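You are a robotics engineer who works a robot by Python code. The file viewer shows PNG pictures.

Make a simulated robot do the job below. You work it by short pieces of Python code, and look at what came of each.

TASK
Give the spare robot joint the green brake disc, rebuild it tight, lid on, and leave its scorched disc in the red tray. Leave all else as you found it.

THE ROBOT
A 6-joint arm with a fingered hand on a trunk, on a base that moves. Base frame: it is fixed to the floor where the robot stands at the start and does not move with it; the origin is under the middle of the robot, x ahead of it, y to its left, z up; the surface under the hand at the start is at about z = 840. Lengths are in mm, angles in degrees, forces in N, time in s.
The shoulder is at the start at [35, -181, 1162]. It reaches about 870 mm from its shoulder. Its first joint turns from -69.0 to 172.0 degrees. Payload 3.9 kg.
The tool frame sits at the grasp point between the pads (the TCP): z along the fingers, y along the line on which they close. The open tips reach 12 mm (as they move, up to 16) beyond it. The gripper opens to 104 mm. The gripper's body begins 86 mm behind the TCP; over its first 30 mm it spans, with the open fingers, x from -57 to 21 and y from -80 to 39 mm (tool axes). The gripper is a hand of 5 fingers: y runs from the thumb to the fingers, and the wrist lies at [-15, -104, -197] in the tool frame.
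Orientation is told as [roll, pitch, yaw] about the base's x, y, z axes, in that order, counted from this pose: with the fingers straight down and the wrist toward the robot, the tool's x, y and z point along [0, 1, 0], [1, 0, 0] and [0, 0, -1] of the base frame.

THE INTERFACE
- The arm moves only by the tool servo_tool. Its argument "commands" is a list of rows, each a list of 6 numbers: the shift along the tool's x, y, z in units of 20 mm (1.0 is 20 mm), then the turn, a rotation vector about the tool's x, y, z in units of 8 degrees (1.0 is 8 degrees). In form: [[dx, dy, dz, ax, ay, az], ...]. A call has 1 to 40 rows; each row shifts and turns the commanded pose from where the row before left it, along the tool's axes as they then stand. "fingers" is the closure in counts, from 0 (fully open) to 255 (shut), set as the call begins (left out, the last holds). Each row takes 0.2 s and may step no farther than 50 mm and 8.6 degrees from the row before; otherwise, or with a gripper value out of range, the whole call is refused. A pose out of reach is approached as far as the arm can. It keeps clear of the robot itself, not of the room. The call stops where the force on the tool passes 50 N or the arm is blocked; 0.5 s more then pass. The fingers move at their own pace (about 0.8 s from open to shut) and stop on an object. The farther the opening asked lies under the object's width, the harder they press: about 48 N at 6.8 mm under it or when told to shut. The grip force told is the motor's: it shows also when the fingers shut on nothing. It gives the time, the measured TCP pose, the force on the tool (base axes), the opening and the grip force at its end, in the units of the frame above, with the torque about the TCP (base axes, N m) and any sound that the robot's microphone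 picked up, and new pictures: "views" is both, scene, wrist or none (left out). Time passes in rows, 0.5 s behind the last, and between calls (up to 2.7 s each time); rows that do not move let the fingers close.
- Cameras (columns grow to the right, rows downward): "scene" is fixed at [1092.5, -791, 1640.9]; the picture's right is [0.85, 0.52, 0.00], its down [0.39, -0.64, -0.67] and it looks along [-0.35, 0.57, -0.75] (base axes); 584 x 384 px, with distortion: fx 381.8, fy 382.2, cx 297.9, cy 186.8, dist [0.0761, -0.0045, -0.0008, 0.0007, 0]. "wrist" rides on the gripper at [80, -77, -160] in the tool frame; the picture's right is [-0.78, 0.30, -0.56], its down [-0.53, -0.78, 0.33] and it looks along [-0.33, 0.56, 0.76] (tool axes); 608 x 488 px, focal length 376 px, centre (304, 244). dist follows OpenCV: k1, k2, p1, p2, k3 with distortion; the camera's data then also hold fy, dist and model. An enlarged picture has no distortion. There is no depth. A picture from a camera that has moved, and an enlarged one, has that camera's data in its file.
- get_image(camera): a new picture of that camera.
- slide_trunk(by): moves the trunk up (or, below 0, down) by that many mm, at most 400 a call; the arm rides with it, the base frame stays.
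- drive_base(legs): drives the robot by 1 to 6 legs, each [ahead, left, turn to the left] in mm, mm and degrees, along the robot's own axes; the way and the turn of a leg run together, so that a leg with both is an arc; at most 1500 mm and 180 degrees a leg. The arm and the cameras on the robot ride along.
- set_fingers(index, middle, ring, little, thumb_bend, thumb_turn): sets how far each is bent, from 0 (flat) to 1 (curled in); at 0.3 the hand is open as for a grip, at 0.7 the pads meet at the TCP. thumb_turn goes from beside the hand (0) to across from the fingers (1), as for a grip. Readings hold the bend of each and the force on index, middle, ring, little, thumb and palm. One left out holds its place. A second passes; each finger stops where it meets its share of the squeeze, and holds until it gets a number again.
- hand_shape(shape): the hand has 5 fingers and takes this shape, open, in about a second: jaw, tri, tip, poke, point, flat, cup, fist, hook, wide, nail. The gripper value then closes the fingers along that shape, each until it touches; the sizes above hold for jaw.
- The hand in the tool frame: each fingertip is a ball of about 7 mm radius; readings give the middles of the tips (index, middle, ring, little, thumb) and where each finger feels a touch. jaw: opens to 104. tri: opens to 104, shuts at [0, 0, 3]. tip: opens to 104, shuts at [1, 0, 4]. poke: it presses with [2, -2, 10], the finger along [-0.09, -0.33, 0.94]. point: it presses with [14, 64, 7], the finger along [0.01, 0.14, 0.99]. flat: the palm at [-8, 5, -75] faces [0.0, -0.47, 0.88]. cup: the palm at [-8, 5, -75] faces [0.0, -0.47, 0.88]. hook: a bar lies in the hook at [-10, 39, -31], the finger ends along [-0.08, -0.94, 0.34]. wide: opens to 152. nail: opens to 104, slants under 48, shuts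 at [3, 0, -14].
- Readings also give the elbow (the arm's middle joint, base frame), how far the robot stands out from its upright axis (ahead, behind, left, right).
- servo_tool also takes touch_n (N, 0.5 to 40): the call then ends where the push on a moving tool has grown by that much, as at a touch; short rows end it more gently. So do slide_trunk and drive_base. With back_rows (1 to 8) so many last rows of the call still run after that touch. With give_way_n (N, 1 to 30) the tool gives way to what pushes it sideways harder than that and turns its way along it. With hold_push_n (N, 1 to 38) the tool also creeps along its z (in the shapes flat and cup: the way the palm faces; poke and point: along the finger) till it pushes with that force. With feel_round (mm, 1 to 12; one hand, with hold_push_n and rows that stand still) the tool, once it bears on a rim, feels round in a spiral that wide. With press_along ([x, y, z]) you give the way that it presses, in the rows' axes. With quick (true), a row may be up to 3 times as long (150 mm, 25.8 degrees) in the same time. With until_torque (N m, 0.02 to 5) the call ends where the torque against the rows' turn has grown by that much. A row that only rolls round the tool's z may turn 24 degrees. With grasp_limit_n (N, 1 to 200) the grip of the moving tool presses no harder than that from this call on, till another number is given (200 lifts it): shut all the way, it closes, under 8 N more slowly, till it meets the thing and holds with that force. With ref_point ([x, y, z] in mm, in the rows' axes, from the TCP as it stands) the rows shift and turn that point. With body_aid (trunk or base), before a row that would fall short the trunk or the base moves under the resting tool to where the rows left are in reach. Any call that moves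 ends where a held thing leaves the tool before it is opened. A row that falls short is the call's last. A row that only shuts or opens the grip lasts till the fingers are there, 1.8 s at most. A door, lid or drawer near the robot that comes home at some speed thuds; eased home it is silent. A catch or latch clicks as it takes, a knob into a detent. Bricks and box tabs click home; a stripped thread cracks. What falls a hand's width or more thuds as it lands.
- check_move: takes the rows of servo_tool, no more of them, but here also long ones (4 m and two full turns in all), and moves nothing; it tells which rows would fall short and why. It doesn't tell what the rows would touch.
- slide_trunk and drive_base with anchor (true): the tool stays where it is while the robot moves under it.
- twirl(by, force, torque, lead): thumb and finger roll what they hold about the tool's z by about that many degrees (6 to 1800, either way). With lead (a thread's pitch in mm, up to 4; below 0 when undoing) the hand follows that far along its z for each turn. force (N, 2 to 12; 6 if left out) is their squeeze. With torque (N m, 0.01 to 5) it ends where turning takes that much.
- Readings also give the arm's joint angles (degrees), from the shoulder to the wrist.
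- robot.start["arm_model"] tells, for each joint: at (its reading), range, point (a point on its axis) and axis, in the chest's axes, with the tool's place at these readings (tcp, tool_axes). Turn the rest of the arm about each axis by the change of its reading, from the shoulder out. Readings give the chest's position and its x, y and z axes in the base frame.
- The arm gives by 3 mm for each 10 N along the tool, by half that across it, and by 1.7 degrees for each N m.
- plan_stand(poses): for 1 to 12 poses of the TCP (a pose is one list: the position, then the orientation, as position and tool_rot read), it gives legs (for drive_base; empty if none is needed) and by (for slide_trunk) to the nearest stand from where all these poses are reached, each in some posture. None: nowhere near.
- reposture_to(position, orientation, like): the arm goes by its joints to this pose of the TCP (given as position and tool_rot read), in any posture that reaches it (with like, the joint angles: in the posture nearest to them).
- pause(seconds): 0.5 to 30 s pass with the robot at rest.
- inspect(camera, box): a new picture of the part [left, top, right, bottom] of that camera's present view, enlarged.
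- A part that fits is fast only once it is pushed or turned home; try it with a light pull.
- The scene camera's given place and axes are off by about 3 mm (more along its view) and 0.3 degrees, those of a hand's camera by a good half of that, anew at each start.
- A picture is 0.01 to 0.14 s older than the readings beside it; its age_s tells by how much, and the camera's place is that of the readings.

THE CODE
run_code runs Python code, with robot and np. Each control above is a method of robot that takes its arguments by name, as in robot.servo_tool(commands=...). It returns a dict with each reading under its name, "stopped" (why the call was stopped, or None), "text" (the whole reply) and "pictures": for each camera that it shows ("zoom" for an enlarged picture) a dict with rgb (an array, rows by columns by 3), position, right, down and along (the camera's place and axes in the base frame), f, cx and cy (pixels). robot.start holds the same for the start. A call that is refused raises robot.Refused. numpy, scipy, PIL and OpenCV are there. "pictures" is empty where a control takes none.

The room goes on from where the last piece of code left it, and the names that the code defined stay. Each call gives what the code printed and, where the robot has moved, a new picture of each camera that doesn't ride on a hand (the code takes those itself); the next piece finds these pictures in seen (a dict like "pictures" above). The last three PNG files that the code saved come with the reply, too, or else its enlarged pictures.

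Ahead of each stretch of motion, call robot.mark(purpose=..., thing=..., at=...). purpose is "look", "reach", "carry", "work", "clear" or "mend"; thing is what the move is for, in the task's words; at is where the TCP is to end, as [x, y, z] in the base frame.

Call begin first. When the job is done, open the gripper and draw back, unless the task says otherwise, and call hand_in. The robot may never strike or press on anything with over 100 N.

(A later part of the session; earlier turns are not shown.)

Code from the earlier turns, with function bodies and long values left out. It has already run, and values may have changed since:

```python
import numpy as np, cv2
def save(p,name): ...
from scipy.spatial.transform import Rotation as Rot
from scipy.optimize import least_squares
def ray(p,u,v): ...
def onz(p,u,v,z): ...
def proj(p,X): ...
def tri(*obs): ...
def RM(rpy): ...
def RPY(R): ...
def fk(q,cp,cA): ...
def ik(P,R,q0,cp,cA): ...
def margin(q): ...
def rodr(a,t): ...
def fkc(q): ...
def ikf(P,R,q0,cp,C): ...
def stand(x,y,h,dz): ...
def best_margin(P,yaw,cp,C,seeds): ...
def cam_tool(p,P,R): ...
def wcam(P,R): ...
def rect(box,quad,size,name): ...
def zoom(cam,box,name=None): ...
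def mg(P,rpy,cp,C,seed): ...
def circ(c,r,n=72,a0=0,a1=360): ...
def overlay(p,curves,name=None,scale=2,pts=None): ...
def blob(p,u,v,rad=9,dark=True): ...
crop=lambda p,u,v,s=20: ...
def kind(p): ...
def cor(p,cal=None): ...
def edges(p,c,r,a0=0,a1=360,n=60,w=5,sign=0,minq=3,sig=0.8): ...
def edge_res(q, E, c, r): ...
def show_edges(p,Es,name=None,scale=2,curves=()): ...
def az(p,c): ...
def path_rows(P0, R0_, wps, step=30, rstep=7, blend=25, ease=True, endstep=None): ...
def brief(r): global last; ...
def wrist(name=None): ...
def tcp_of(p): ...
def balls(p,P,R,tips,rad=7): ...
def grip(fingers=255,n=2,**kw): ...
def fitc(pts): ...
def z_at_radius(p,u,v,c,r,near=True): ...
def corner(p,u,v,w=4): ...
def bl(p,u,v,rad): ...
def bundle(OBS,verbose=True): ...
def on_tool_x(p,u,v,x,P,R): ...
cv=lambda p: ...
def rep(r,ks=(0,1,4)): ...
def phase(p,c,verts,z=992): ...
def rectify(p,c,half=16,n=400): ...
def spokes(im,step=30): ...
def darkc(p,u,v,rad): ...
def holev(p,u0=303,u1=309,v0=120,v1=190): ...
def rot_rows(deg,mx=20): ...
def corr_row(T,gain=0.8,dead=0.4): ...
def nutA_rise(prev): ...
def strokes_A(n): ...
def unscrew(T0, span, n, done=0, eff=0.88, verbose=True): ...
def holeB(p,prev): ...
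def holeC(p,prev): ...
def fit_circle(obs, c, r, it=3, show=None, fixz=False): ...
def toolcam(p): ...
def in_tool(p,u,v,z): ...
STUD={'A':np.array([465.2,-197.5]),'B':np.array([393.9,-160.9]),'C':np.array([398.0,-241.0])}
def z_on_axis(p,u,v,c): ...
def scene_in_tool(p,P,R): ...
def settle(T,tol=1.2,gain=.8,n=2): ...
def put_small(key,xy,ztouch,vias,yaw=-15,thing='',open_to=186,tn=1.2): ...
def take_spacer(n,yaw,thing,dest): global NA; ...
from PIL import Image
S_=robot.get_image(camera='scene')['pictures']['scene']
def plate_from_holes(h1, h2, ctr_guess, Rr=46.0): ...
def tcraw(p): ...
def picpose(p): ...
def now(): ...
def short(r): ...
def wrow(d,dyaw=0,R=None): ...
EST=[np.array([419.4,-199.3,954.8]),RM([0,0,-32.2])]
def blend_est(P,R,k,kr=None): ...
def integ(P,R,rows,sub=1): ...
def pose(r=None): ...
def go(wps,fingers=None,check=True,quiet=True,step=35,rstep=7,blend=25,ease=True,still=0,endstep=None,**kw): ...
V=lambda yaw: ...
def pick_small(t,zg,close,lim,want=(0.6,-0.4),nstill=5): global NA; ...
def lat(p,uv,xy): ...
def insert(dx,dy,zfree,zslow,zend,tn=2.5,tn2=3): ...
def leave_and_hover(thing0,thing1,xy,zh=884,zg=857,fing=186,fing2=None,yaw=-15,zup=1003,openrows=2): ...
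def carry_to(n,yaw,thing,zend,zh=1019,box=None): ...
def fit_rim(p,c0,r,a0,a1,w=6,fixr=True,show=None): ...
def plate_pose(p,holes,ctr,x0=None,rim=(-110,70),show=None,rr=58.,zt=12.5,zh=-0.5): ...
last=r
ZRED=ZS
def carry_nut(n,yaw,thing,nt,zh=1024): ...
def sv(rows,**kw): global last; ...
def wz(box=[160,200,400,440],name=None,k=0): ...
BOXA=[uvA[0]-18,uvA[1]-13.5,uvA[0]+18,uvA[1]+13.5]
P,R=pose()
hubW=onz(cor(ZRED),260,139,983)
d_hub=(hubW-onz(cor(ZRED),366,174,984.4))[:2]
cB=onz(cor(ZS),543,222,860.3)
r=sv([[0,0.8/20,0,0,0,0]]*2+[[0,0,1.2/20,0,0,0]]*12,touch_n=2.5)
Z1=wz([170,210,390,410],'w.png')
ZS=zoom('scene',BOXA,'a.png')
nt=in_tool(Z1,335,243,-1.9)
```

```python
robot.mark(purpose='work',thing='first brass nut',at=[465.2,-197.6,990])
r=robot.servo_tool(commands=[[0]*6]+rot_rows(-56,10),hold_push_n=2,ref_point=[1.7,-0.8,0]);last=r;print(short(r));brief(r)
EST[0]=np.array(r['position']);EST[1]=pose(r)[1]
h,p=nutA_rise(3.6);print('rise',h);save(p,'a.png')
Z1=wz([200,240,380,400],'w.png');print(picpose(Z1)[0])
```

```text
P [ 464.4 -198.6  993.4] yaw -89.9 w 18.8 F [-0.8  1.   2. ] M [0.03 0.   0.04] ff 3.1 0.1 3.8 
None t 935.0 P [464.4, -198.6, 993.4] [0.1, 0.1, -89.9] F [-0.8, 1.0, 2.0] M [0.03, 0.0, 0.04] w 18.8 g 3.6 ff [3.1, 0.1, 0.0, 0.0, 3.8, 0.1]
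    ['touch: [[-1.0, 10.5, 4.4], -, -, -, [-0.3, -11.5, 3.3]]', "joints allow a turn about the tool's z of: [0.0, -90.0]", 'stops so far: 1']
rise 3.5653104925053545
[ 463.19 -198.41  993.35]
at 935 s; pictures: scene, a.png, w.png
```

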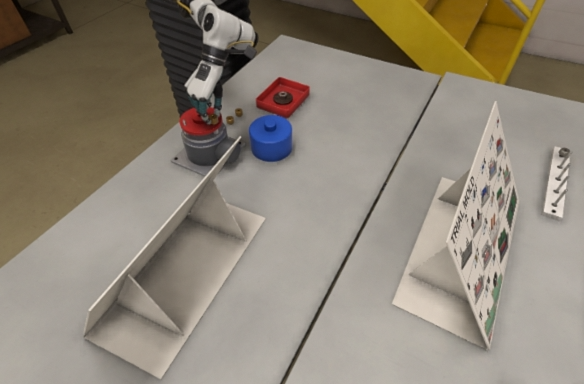

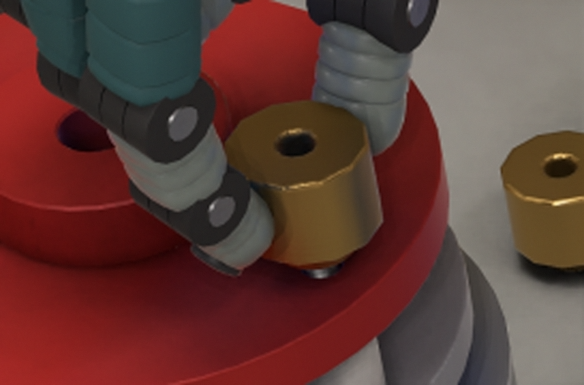

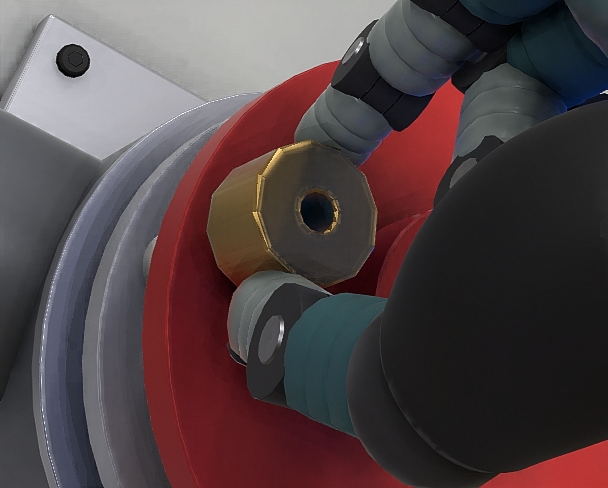

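```python
HIST={}
def screw(n,hi,lo,strokes,hfun,h0,push=None,close=212,lim=10,ut=0.13,zoff=4.6,xy=None):
    S=STUD[n] if xy is None else xy;h=h0
    for i in range(strokes):
        P,R=pose();Pm=np.array(last['position']);y0=last['tool_rot'][2]
        T=np.r_[S,992.4+h-zoff]
        e=T-(0.7*P+0.3*Pm);e=np.where(np.abs(e)<0.35,0,e)*0.7
        # level the tool again while swinging back
        rows=path_rows(P,R,[(P+e,V(hi))],step=30,rstep=8,ease=False)
        rv=Rot.from_matrix(R.T@RM(V(hi))).as_rotvec();tilt=np.degrees(Rot.from_matrix(R.T@RM(V(np.degrees(np.arctan2(R[1,1],R[0,1]))))).as_rotvec())[:2]
        yest=np.degrees(np.arctan2(R[1,1],R[0,1]))
        first=[float(a) for a in np.r_[R.T@e/20,np.where(np.abs(tilt)>.25,tilt,0)/8,0]]
        r=sv([[0]*6,first]+rot_rows(hi-yest,22),fingers=178)
        if r['stopped'] or max(r['finger forces'])>3: print('back swing',short(r));return h,False
        kw=dict(hold_push_n=push) if push else dict(until_torque=ut)
        if push:
            sv([[0]*6]*3,fingers=close,grasp_limit_n=lim);r=sv(rot_rows(lo-hi,15),**kw)
        else: r=sv([[0]*6]*3+rot_rows(lo-hi,20),fingers=close,grasp_limit_n=lim,**kw)
        hn,p=hfun(h) if abs(r['tool_rot'][2]-lo)<12 else (h,None)
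        HIST.setdefault(n,[]).append(hn)
        print(i,'h %.2f'%hn,short(r),[l for l in r['text'].split('\n') if 'heard' in l])
        if p is not None: save(p,'a.png')
        if abs(hn-h)<0.6: h=hn
        if r['stopped'] or min(r['finger forces'][0],r['finger forces'][4])<1.5 or np.linalg.norm(r['ft_force'])>10 or abs(r['moment'][2])>0.12 or 'heard' in r['text']: return h,False
    return h,True
EST[0]=np.array([464.0,-198.6,993.4])
hA,ok=screw('A',-31,-90,4,nutA_rise,3.57)
Z1=wz([200,240,380,400],'w.png')
```

```text
0 h 3.47 P [ 465.6 -199.7  990. ] yaw -90.2 w 20.6 F [-1.1  1.4 -0.2] M [0.01 0.01 0.  ] ff 7.5 0.0 9.0  []
1 h 3.27 P [ 464.9 -197.8  992.2] yaw -90.3 w 23.1 F [ 1.8 -2.4  0.3] M [-0.01 -0.03  0.04] ff 9.1 0.0 7.2  []
2 h 3.18 P [ 466.5 -198.   990.9] yaw -90.3 w 20.8 F [-0.2  1.4  1.3] M [0.01 0.   0.04] ff 7.2 0.1 8.6  []
3 h 3.01 P [ 465.9 -197.1  992.6] yaw -90.1 w 21.0 F [-0.6 -0.9 -0.7] M [-0.03  0.    0.05] ff 8.3 0.0 7.1  []
at 954 s; pictures: scene, a.png, w.png
```

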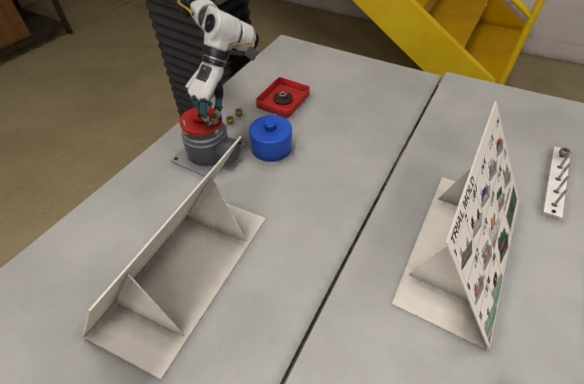

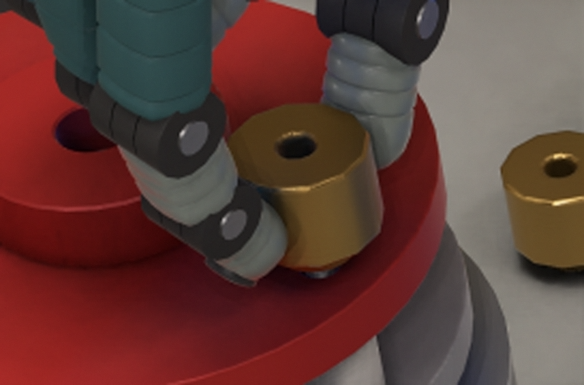

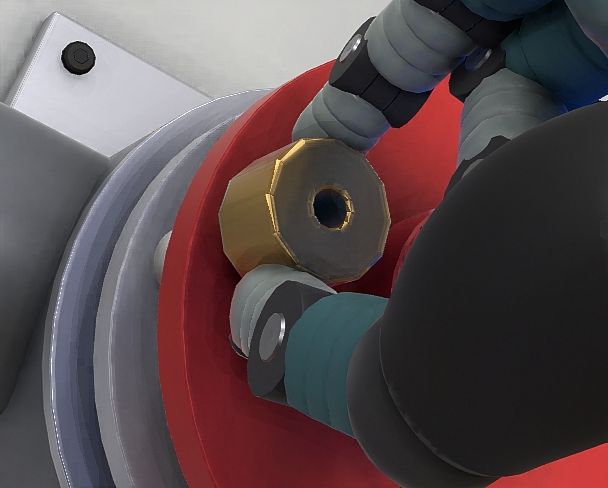

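```python
def screw(n,hi,lo,strokes,hfun,h0,close=212,lim=10,ut=0.13,zoff=4.6,xy=None,hstop=-9):
    S=STUD[n] if xy is None else xy;h=h0
    for i in range(strokes):
        P,R=pose();Pm=np.array(last['position'])
        T=np.r_[S,992.4+h-zoff]
        e=T-(0.8*P+0.2*Pm);e=np.where(np.abs(e)<0.4,0,e)*0.6
        yest=np.degrees(np.arctan2(R[1,1],R[0,1]))
        tilt=np.degrees(Rot.from_matrix(R.T@RM(V(yest))).as_rotvec())[:2]
        first=[float(a) for a in np.r_[R.T@e/20,np.where(np.abs(tilt)>.25,tilt,0)/8,0]]
        r=sv([first]+rot_rows(hi-yest,22),fingers=178) if False else sv([[0]*6,first]+rot_rows(hi-yest,22),fingers=178)
        if r['stopped'] or max(r['finger forces'])>3: print('back swing',short(r));return h,False
        kw=dict(until_torque=ut) if h<0.55 else {}
        r=sv([[0]*6]*3+rot_rows(lo-hi,20),fingers=close,grasp_limit_n=lim,**kw)
        hn,p=hfun(h) if abs(r['tool_rot'][2]-lo)<12 else (h,None)
        HIST.setdefault(n,[]).append(hn)
        print(i,r['clock'],'h %.2f'%hn,short(r),[l for l in r['text'].split('\n') if 'heard' in l] or '')
        if p is not None: save(p,'a.png')
        if abs(hn-h)<0.6: h=hn
        if r['stopped'] or min(r['finger forces'][0],r['finger forces'][4])<1.5 or np.linalg.norm(r['ft_force'])>10 or abs(r['moment'][2])>0.12 or 'heard' in r['text']: return h,False
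        if h<hstop: break
    return h,True
hA,ok=screw('A',-31,-90,22,nutA_rise,hA,hstop=0.5)
Z1=wz([200,240,380,400],'w.png')
```

```text
0 959.9 h 2.90 P [ 464.8 -196.8  989.8] yaw -90.0 w 19.6 F [ 0.4 -1.7  0.9] M [-0.01  0.01  0.02] ff 9.0 0.0 7.7  
1 965.5 h 2.76 P [ 463.7 -197.6  990.6] yaw -89.9 w 19.8 F [-0.2 -0.4  0.9] M [-0.02  0.02  0.03] ff 3.7 0.1 3.4  
2 971.2 h 2.61 P [ 464.1 -198.   989.8] yaw -90.0 w 20.4 F [-2.2  1.1  2.5] M [0.   0.03 0.04] ff 7.5 0.0 9.3  
3 975.7 h 2.51 P [ 464.7 -197.2  989.4] yaw -90.0 w 21.4 F [0.7 0.6 0. ] M [ 0.01 -0.01  0.03] ff 7.5 0.1 8.0  
4 980.9 h 2.46 P [ 463.5 -197.8  990. ] yaw -90.1 w 20.0 F [-1.2  1.5  1.9] M [0.01 0.03 0.05] ff 7.5 0.0 9.4  
5 985.5 h 2.27 P [ 465.5 -198.2  990.1] yaw -90.2 w 21.6 F [-1.4  1.6 -0.1] M [0.   0.01 0.03] ff 7.5 0.0 9.1  
6 990.5 h 2.18 P [ 465.4 -198.1  989.6] yaw -90.0 w 21.4 F [-0.8  0.6  0.8] M [ 0.   -0.03 -0.03] ff 7.0 0.0 8.1  
7 995.4 h 2.02 P [ 465.2 -197.7  991.1] yaw -90.1 w 20.0 F [-2.9  1.4  0.8] M [-0.01  0.05  0.05] ff 7.7 0.0 8.6  
8 1000.5 h 1.95 P [ 465.  -199.4  990.2] yaw -89.9 w 19.4 F [-0.7 -1.3  0.6] M [-0.01  0.    0.02] ff 9.0 0.1 7.9  
9 1005.5 h 1.75 P [ 464.7 -197.5  990.3] yaw -89.8 w 22.6 F [-0.3 -0.4 -1.2] M [0.02 0.02 0.03] ff 7.4 0.1 6.8  
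10 1011.0 h 1.68 P [ 465.5 -197.6  989.8] yaw -90.1 w 22.0 F [-1.1  0.6  0.1] M [0.06 0.01 0.  ] ff 7.3 0.0 8.1  
11 1015.7 h 1.48 P [ 465.1 -199.   988.3] yaw -90.1 w 22.7 F [-0.3 -0.4  0.2] M [ 0.01 -0.04  0.02] ff 3.1 0.0 2.6  
12 1020.3 h 1.49 P [ 466.5 -197.   989.9] yaw -90.2 w 21.1 F [ 0.9 -1.3  0. ] M [-0.01 -0.02  0.06] ff 8.7 0.0 7.4  
13 1024.7 h 1.26 P [ 465.4 -197.6  989.3] yaw -90.1 w 22.4 F [ 0.2 -1.2  0.1] M [ 0.   -0.03  0.03] ff 8.3 0.0 6.9  
14 1029.8 h 1.13 P [ 465.1 -197.5  989.4] yaw -90.1 w 20.3 F [ 0.5 -0.9  0.4] M [ 0.02 -0.01  0.  ] ff 7.9 0.1 7.8  
15 1034.6 h 1.03 P [ 466.3 -198.7  989.3] yaw -90.1 w 19.5 F [-0.5  0.   1.1] M [-0.04 -0.01  0.02] ff 8.1 0.1 8.1  
16 1039.9 h 0.88 P [ 466.4 -197.4  988.8] yaw -90.1 w 20.3 F [ 0.  -3.1 -0.2] M [0.02 0.01 0.  ] ff 9.0 0.0 6.4  
17 1045.4 h 0.73 P [ 461.4 -198.8  987.7] yaw -90.2 w 20.0 F [-2.   1.4  0.3] M [-0.02  0.01  0.02] ff 6.9 0.0 9.0  
18 1049.9 h 0.63 P [ 463.4 -197.6  986.4] yaw -90.1 w 22.4 F [-0.3 -0.5  0. ] M [-0.02 -0.01  0.  ] ff 8.3 0.0 7.9  
19 1055.5 h 0.51 P [ 466.2 -197.8  987.1] yaw -89.9 w 21.5 F [-0.5 -0.7  0.5] M [0.03 0.03 0.06] ff 9.3 0.0 8.3  
20 1060.6 h 0.45 P [ 465.4 -198.   986.9] yaw -90.3 w 20.8 F [ 1.6 -1.5  0.7] M [-0.02 -0.02  0.02] ff 8.5 0.0 7.1
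at 1061 s; pictures: scene, a.png, w.png
```

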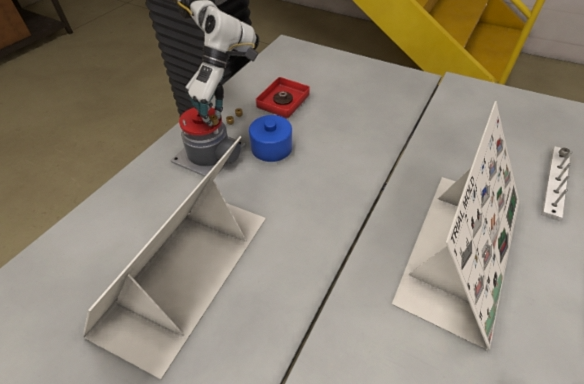

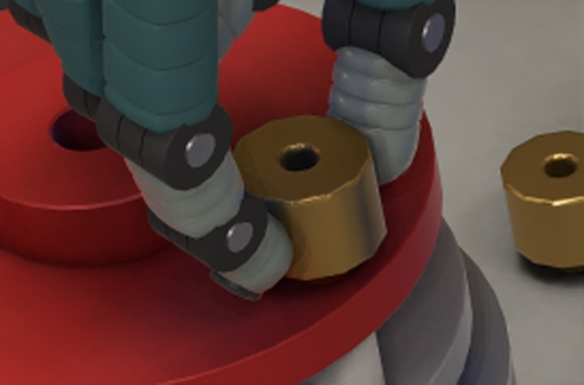

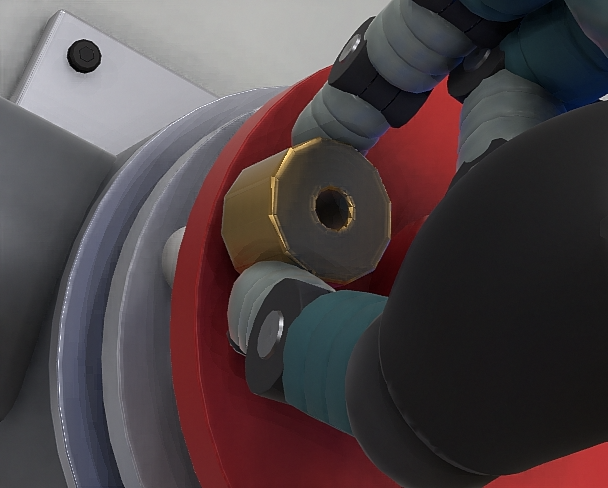

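```python
hA,ok=screw('A',-31,-90,6,nutA_rise,hA)
Z1=wz([200,240,380,400],'w.png')
```

```text
0 1064.9 h 0.26 P [ 466.2 -198.   988. ] yaw -90.1 w 18.6 F [ 1.7 -0.8  0.2] M [-0.01 -0.05  0.04] ff 9.0 0.0 8.1  
1 1069.7 h 0.13 P [ 465.1 -196.9  990.2] yaw -90.3 w 20.7 F [ 1.9 -0.9  0.9] M [ 0.01 -0.04  0.05] ff 8.1 0.0 7.0  
2 1074.2 h 0.06 P [ 466.3 -199.   988.6] yaw -89.9 w 19.7 F [-1.  -0.3  1. ] M [ 0.03  0.01 -0.01] ff 4.0 0.1 3.4  
3 1078.6 h -0.06 P [ 466.6 -197.   988.1] yaw -90.0 w 21.7 F [-1.  -1.9 -0.2] M [0.   0.01 0.05] ff 9.2 0.1 7.4  
4 1083.8 h -0.22 P [ 465.7 -197.2  987.7] yaw -89.9 w 21.3 F [-0.5  0.1 -0.4] M [0.02 0.03 0.07] ff 8.7 0.0 8.4  
5 1089.5 h -0.28 P [ 467.  -198.9  987.2] yaw -90.0 w 20.7 F [-1.2  1.4  0.2] M [0.02 0.   0.08] ff 7.8 0.1 9.1
at 1089 s; pictures: scene, a.png, w.png
```

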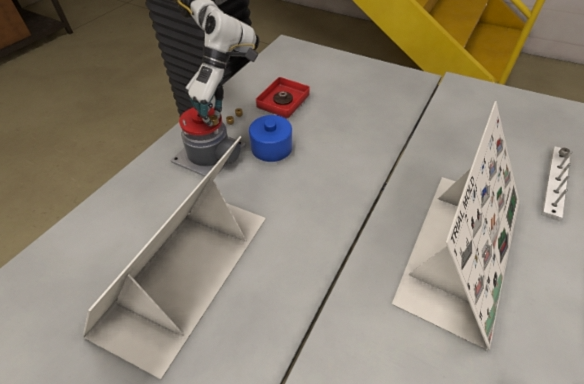

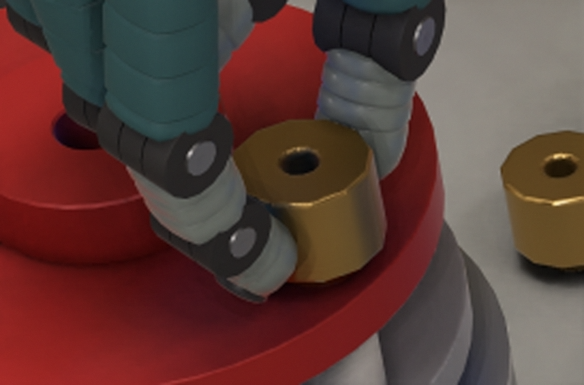

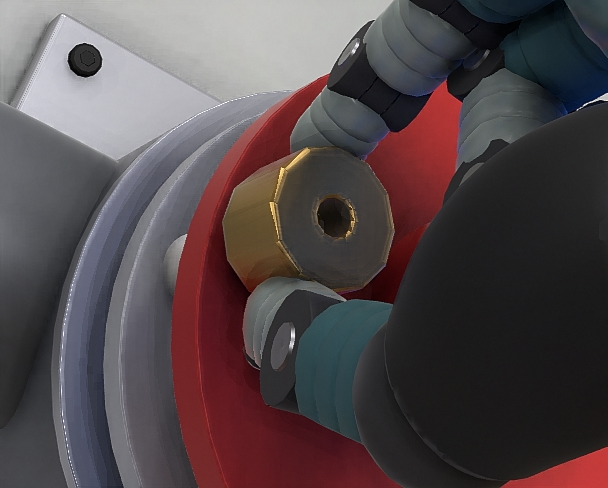

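```python
hA,ok=screw('A',-31,-90,3,nutA_rise,hA)
Z1=wz([200,240,380,400],'w.png')
```

```text
0 1094.1 h -0.37 P [ 465.2 -199.4  987.8] yaw -79.5 w 20.3 F [-0.7  1.6  0.8] M [ 0.   -0.01  0.1 ] ff 9.2 0.0 10.3 stopped in row 6: the torque grew by the amount asked; the c
at 1094 s; pictures: scene, a.png, w.png
```

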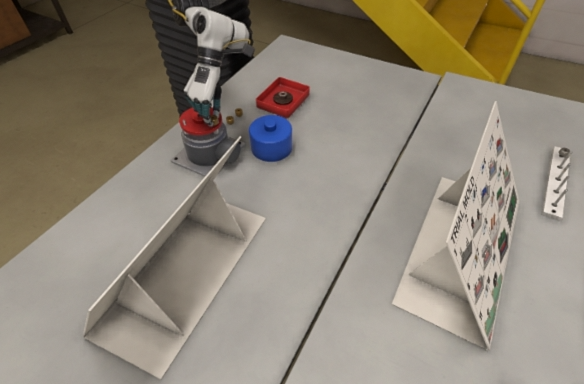

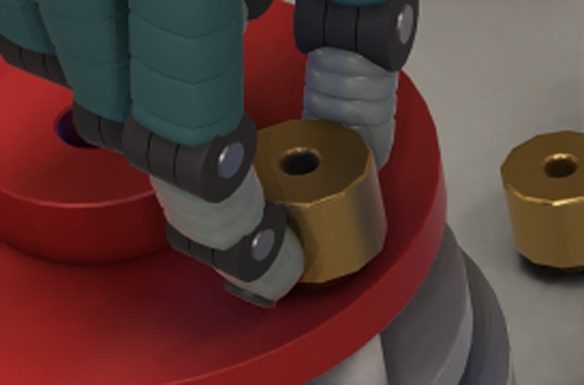

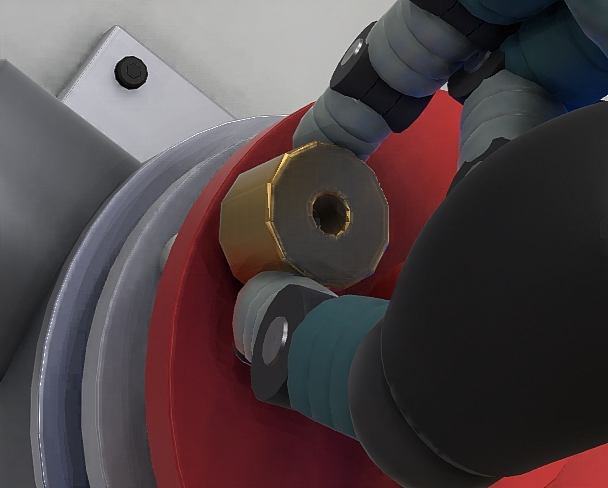

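```python
def regrip(n,hi,h,zoff=5.2,xy=None):
    S=STUD[n] if xy is None else xy
    P,R=pose();Pm=np.array(last['position']);T=np.r_[S,992.4+h-zoff]
    e=T-(0.8*P+0.2*Pm);e=np.where(np.abs(e)<0.4,0,e)*0.6
    yest=np.degrees(np.arctan2(R[1,1],R[0,1]))
    r=sv([[0]*6,[float(a) for a in np.r_[R.T@e/20,0,0,0]]]+rot_rows(hi-yest,22),fingers=178);print(short(r))
    return r
r=regrip('A',-33,-0.4)
ZA0=wz([200,240,380,400],'w.png');print(picpose(ZA0)[0],EST[0])
```

```text
P [ 464.7 -196.6  986.6] yaw -32.2 w 33.4 F [ 0.4  0.  -0.4] M [0.02 0.01 0.  ] ff 0.0 0.0 0.0 
[ 465.01 -196.9   987.24] [ 465.09 -197.24  987.05]
at 1096 s; pictures: scene, w.png
```

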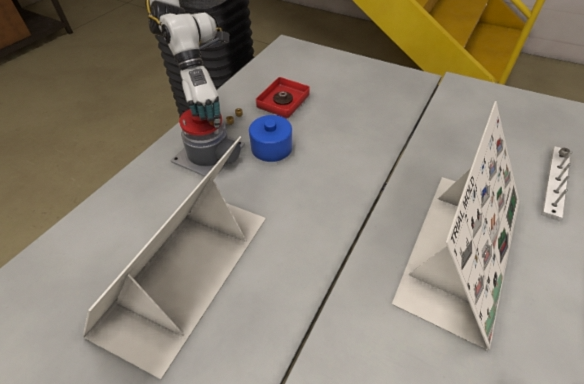

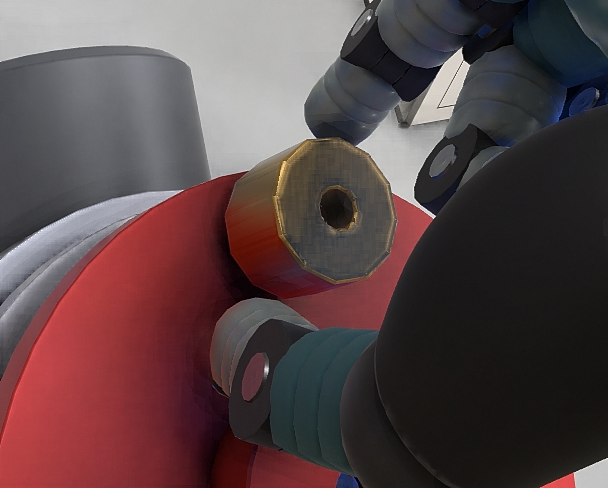

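```python
print(in_tool(ZA0,339,209,-5.0))
def phase(p,c_guess=None,zt=-5.0,n=None):
    # facet phase (deg mod 30, base frame) of the nut's top from a wrist picture
    tc=toolcam(p);Pp,Rp=picpose(p)
    c=np.array([0,0,zt]) if c_guess is None else np.array(c_guess,float)
    g=np.linspace(16,-16,400);X,Y=np.meshgrid(g,g,indexing='ij')
    W=np.c_[X.ravel(),Y.ravel(),np.zeros(X.size)]@Rp+c   # base axes -> tool
    uv=proj(tc,W).astype(np.float32).reshape(400,400,2)
    return spokes(cv2.remap(p['rgb'],uv[...,0],uv[...,1],cv2.INTER_CUBIC))
sv([[0]*6]*3,fingers=212,grasp_limit_n=10);print(short(last))
r=sv([[0]*6]*2,fingers=235,grasp_limit_n=20);print(short(r))
ZA1=wz([200,240,380,400])
r=sv(rot_rows(-28,7),until_torque=0.4);print(short(r),[l for l in r['text'].split('\n') if 'heard' in l])
ZA2=wz([200,240,380,400],'w.png')
Image.fromarray(np.hstack([phase(ZA1,[-0.8,0,-5]),phase(ZA2,[-0.8,0,-5])])).save('a.png')
```

```text
[-1.19  0.45 -5.  ]
P [ 464.6 -196.9  986.4] yaw -32.3 w 22.4 F [ 0.  -0.1 -0.8] M [0.02 0.   0.  ] ff 8.2 0.1 8.4 
P [ 464.7 -196.7  986.4] yaw -32.2 w 20.8 F [-0.3 -0.6 -1.4] M [ 0.   -0.02  0.04] ff 17.5 0.1 17.4 
P [ 467.9 -197.8  987.6] yaw -60.1 w 19.6 F [2.3 1.5 1.5] M [-0.01 -0.03  0.23] ff 21.9 0.0 20.4  []
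at 1100 s; pictures: scene, w.png, a.png
```

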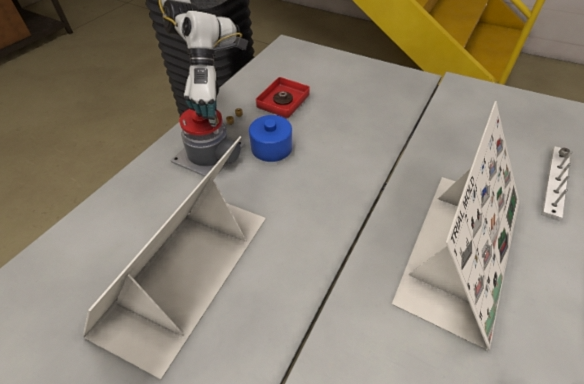

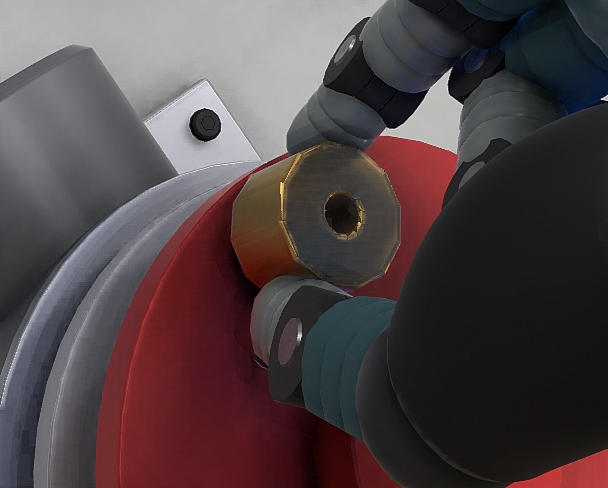

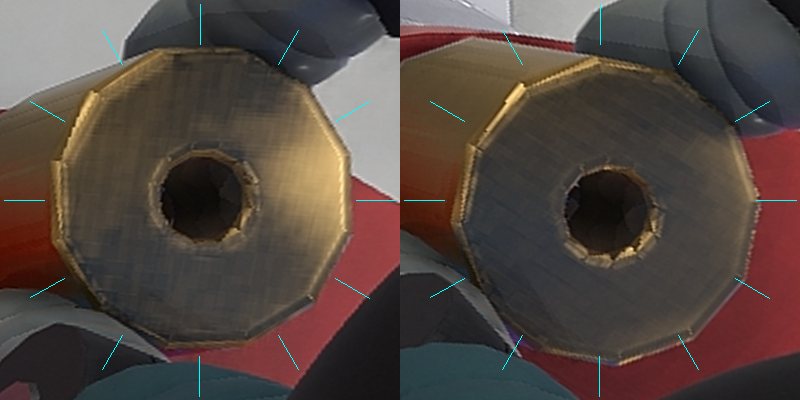

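```python
rows=rot_rows(-27,5.5);rows=[list(w) for w in rows];rows[0][0]=-0.8/20;rows[1][0]=-0.6/20
r=sv(rows,until_torque=0.19);print(short(r),[l for l in r['text'].split('\n') if 'heard' in l],r['fingertips'][0],r['fingertips'][4],r.get('touch'))
ZA3=wz([200,240,380,400],'w.png')
Image.fromarray(np.hstack([phase(ZA2,[-1.8,0,-5]),phase(ZA3,[-1.3,0,-5])])).save('a.png')
```

```text
P [ 469.7 -197.3  986.6] yaw -86.8 w 18.6 F [13.1 -0.3  0.6] M [ 0.01 -0.05  0.22] ff 22.1 0.0 14.2  [] [2.0, 15.1, 2.9] [2.7, -15.6, 1.8] [[-0.8, 12.6, 2.7], None, None, None, [1.6, -11.3, 1.6]]
at 1101 s; pictures: scene, w.png, a.png
```

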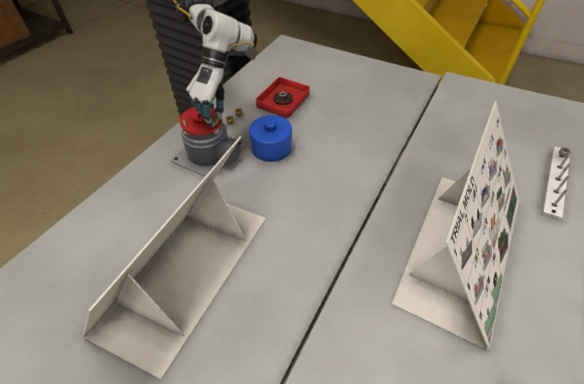

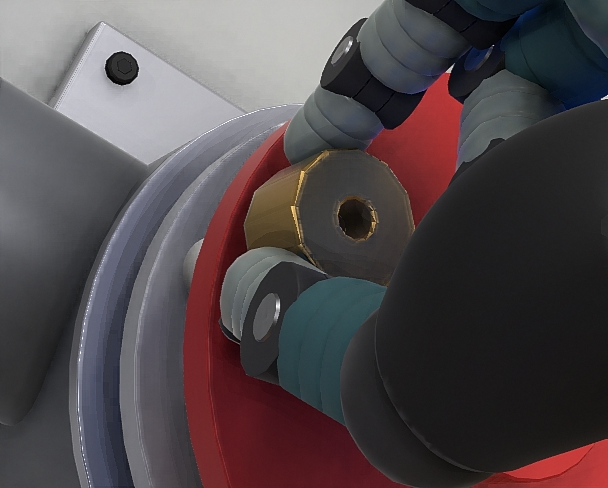

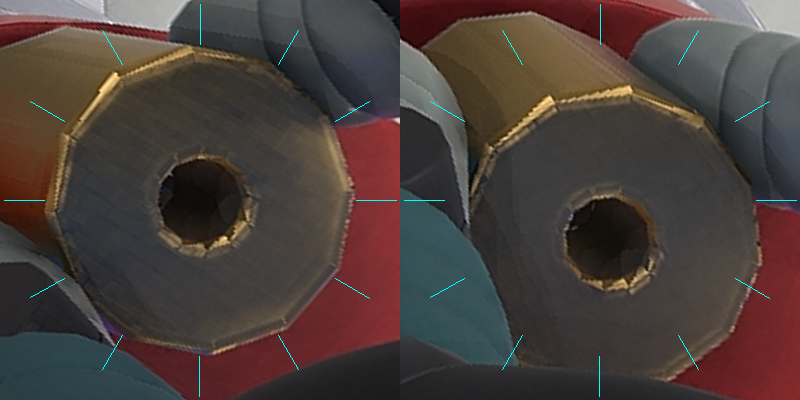

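```python
EST[0]=np.array([465.0,-197.3,987.0])
Z1=leave_and_hover('first brass nut','second brass nut',(385.7,-52.8),zh=884,zg=856,fing=176,fing2=166,zup=1012)
ZS=zoom('scene',[172,98,236,146],'a.png')
```

```text
P [ 464.7 -197.7 1011.6] yaw -87.2 w 33.8 F [0.7 0.1 0.3] M [-0.01 -0.02  0.06] ff 0.0 0.0 0.1  | est [ 464.97 -197.34 1011.96]
P [385.2 -53.1 884.3] yaw -15.2 w 37.2 F [ 0.  -0.2 -0.4] M [ 0.01  0.02 -0.01] ff 0.0 0.0 0.0  | est [385.65 -52.83 884.03]
[385.87 -52.55 884.52] [385.65 -52.83 884.03]
at 1108 s; pictures: scene, w.png, a.png
```

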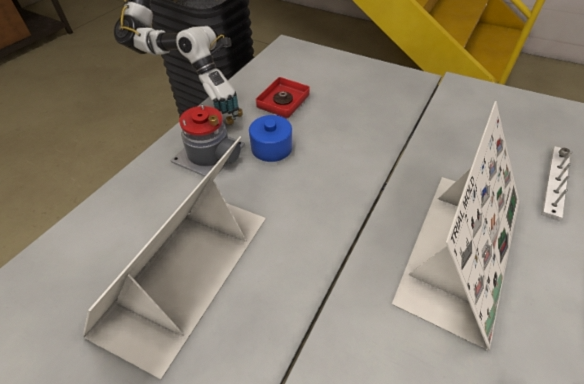

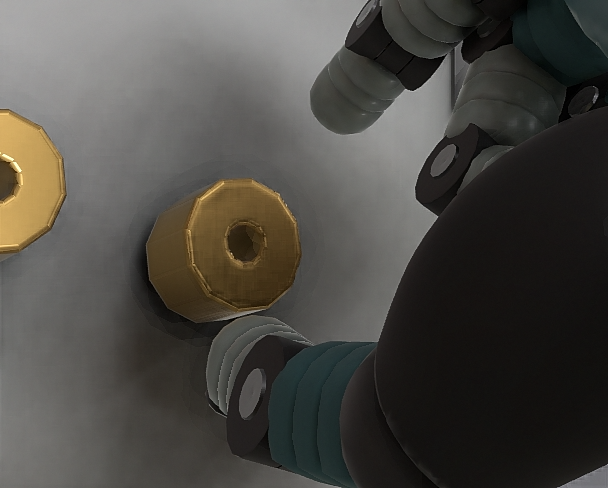

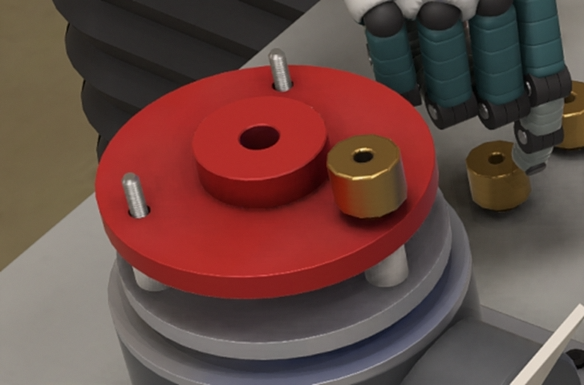

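```python
ZRED=ZS
P,R=pose()
t=in_tool(Z1,246,244,884.3-860.8);print(t,P+R@t,'next',P+R@in_tool(Z1,2,178,884.3-860.8))
r=pick_small(t,856.5,210,8,want=(0.0,-0.3),nstill=4)
NG=wz([200,240,380,400],'w.png');print(picpose(NG)[0],EST[0])
```

```text
[ 0.01 -0.95 23.5 ] [384.74 -52.56 860.53] next [385.53  -6.05 860.55]
P [386.  -53.8 856.8] yaw -15.2 w 37.2 F [-0.4  0.   0.1] M [ 0.01  0.02 -0.02] ff 0.1 0.0 0.0  | est [385.13 -52.76 856.53]
P [386.1 -53.8 856.8] yaw -15.3 w 19.9 F [-0.5  0.6 -0.1] M [ 0.01 -0.01 -0.02] ff 7.0 0.0 7.0  [0.4, 15.1, 4.7] [-0.9, -17.5, 3.5] [[-0.2, 10.8, 3.4], None, None, None, [1.4, -12.8, 2.9]]
[384.8  -53.05 856.43] [385.22 -52.87 856.56]
at 1111 s; pictures: scene, w.png
```

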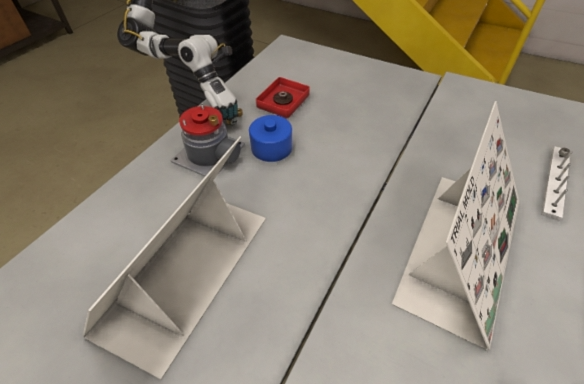

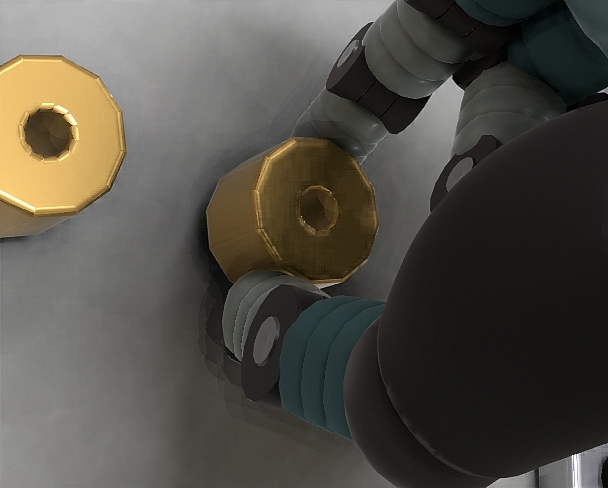

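```python
nt=in_tool(NG,319,210,-3.7);print(nt)
Z1,ZS=carry_nut('B',44,'second brass nut',nt,zh=1024)
```

```text
[ 1.59 -0.95 -3.7 ]
P [ 395.2 -162.8 1023.6] yaw 44.0 w 19.9 F [ 0.3  0.2 -1.1] M [-0.03  0.01  0.01] ff 6.8 0.0 6.8  | est [ 395.64 -161.53 1023.96]
[ 393.63 -162.16 1023.28] [ 395.64 -161.53 1023.96]
at 1115 s; pictures: scene, w.png, a.png
```

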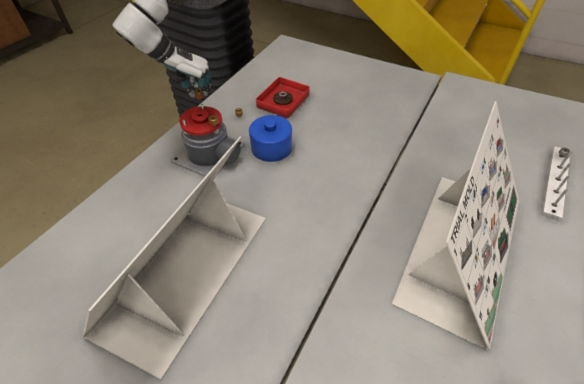

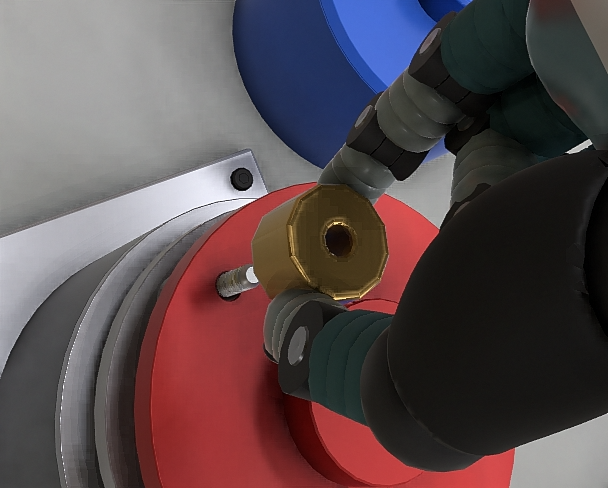

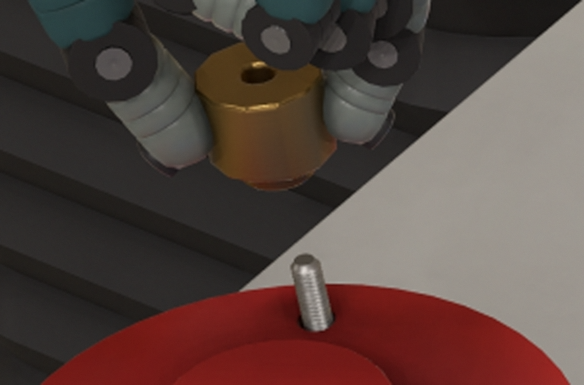

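```python
def solve_nut(pw,uv_nut,uv_stud,ps,uv_nut_s,uv_stud_s,n,zn0,Pz,R,w_stud_z=984.6):
    S=onz(cor(ps),*uv_stud_s,984.4);S[2]=984.6;tc=toolcam(pw);sc=cor(ps)
    def f(x):
        P,N=x[:3],x[3:]
        r=[(proj(tc,[R.T@(N-P)])[0]-uv_nut)/1.0,(proj(tc,[R.T@(np.r_[S[:2],w_stud_z]-P)])[0]-uv_stud)/1.0,[(P[2]-Pz)/0.8,((R.T@(N-P))[2]-zn0)/1.0]]
        if uv_nut_s is not None: r.append((proj(sc,[N])[0]-uv_nut_s)/1.5)
        return np.concatenate(r)
    s=least_squares(f,np.r_[S[:2],Pz,S[:2],Pz-zn0]);P,N=s.x[:3],s.x[3:]
    print('S',S,'P',P,'N',N,'nut tool',R.T@(N-P),'err',(S-N)[:2],'res',s.fun);return S,P,N
P,R=pose()
S,Pr,N=solve_nut(Z1,(339,239),(254,274),ZS,(258,75),(306,260),'B',-3.7,1023.5,R)
nt=R.T@(N-Pr)
overlay(toolcam(Z1),[circ(nt,12,48),circ(nt+[0,0,16.5],12,48),circ(R.T@(S-Pr),2,12)],'w.png',2);
overlay(cor(ZS),[circ(N,12,48),circ(N-[0,0,16.5],12,48),circ(N-[0,0,21.5],7,48)],'a.png',2);
```

```text
S [ 393.86 -160.8   984.6 ] P [ 393.34 -161.26 1023.23] N [ 391.57 -160.35 1026.62] nut tool [ 1.89 -0.64 -3.39] err [ 2.29 -0.45] res [-0.06  0.41  0.06 -0.47 -0.34  0.31  0.47 -0.4 ]
at 1115 s; pictures: w.png, a.png
```

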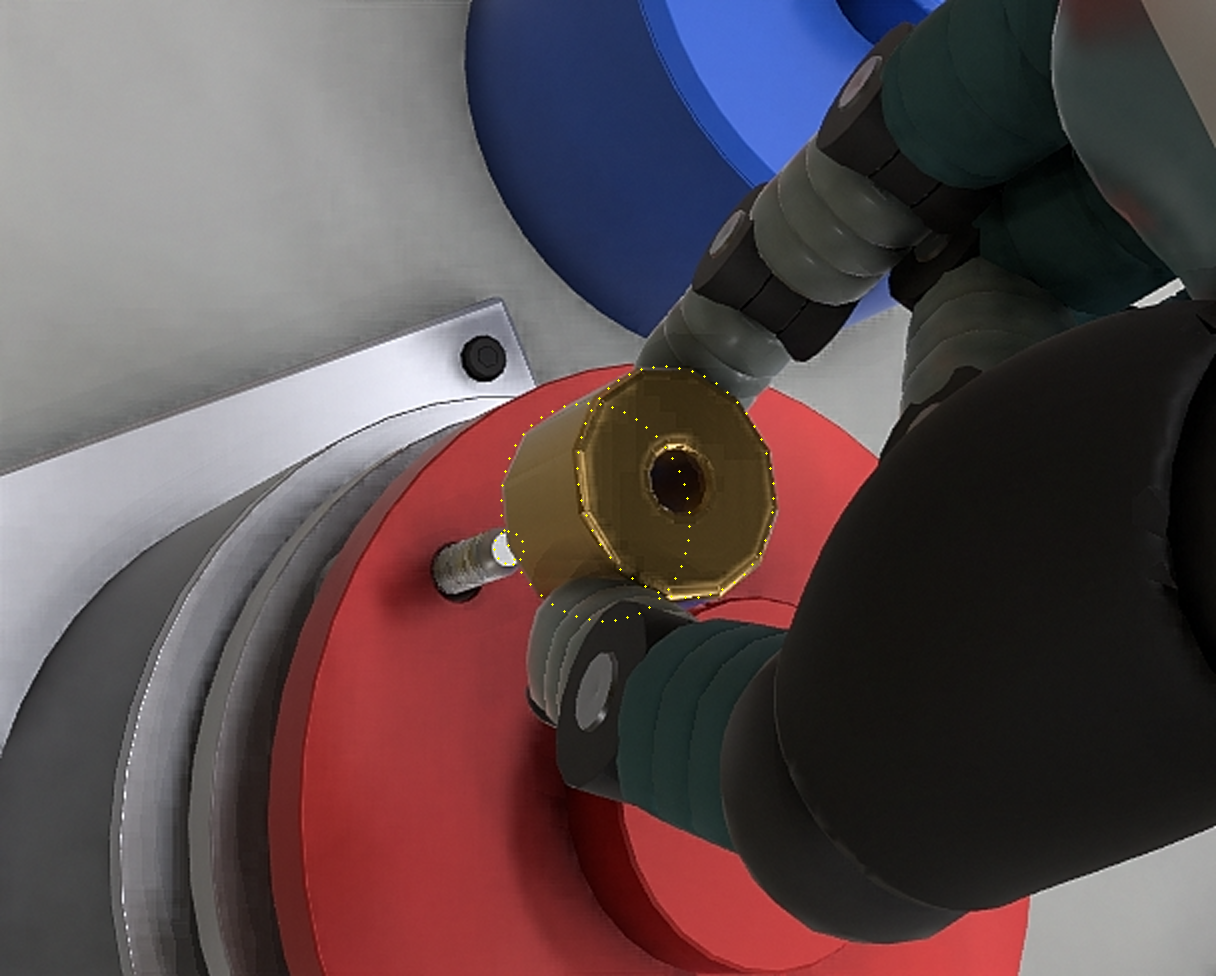

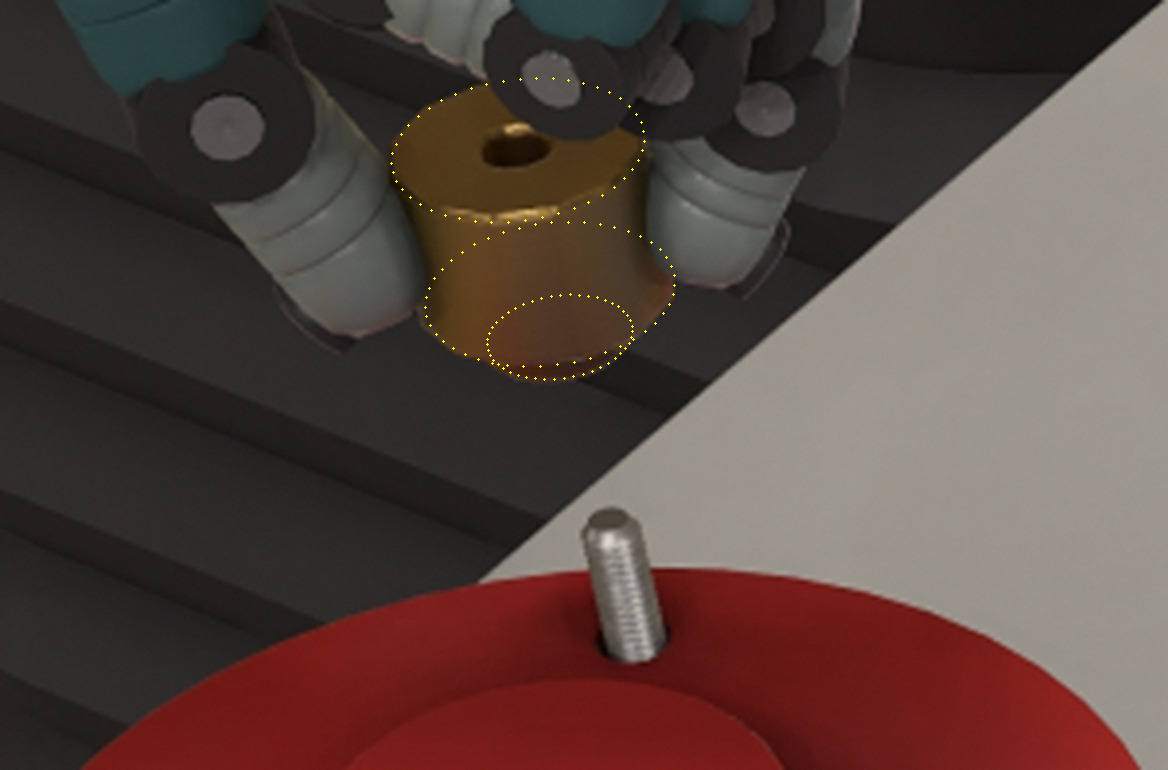

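```python
r=go([([396.1,-161.7,1017],None),([396.1,-161.7,1006.5],None)],step=4,ease=False,blend=3,check=False,still=1)
Z2=wz([170,210,390,410]);print(picpose(Z2)[0])
uvB=proj(cor(S_),np.array([[*STUD['B'],998.]]))[0];BOXB=[uvB[0]-18,uvB[1]-13.5,uvB[0]+18,uvB[1]+13.5];ZS2=zoom('scene',BOXB)
def track(p0,P0,R0,p1,Pg,R1,feats,hw=14,sr=14):
    # feats: world points seen in p0 (tool pose P0,R0); returns tool position for p1 by patch matching
    t0,t1=toolcam(p0),toolcam(p1);obs=[]
    for F in feats:
        F=np.array(F,float);g=np.arange(-hw,hw+1)*0.4;X,Y=np.meshgrid(g,g,indexing='ij')
        W=np.c_[F[0]+X.ravel(),F[1]+Y.ravel(),np.full(X.size,F[2])]
        a=cv2.remap(p0['rgb'],*np.moveaxis(proj(t0,(W-P0)@R0).astype(np.float32).reshape(*X.shape,2),-1,0),cv2.INTER_LINEAR)
        g=np.arange(-hw-sr,hw+sr+1)*0.4;X,Y=np.meshgrid(g,g,indexing='ij')
        W=np.c_[F[0]+X.ravel(),F[1]+Y.ravel(),np.full(X.size,F[2])]
        b=cv2.remap(p1['rgb'],*np.moveaxis(proj(t1,(W-Pg)@R1).astype(np.float32).reshape(*X.shape,2),-1,0),cv2.INTER_LINEAR)
        m=cv2.matchTemplate(b,a,cv2.TM_CCOEFF_NORMED);m2=cv2.resize(m,None,fx=4,fy=4,interpolation=cv2.INTER_CUBIC);i,j=np.unravel_index(m2.argmax(),m2.shape)
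        d=np.array([(i+.5)/4-.5-sr,(j+.5)/4-.5-sr,0])*0.4;obs.append((F,d,m2.max()))
    return obs
Pg=np.array([395.6,-161.7,1006.2])
scr=Pr+R@in_tool(Z1,241.5,179.5,Pr[2]-851)
print(track(Z1,Pr,R,Z2,Pg,pose()[1],[scr]))
Ng=Pg+R@nt
overlay(toolcam(Z2),[circ(nt,12,48),circ(nt+[0,0,16.5],12,48),circ(R.T@(np.r_[S[:2],970.5]-Pg),3,12)],'w.png',2);
overlay(cor(ZS2),[circ(Ng,12,48),circ(Ng,3.3,16),circ(Ng-[0,0,21.5],7,48)],'a.png',2);
```

```text
P [ 395.8 -162.5 1007.2] yaw 44.0 w 19.9 F [-0.4 -0.2 -1.7] M [ 0.01  0.02 -0.04] ff 6.7 0.1 6.8  | est [ 396.07 -161.78 1006.57]
[ 396.25 -162.18 1004.88]
[(array([ 478.32, -123.48,  850.94]), array([1.05, 0.25, 0.  ]), np.float32(0.9898229))]
at 1117 s; pictures: scene, w.png, a.png
```

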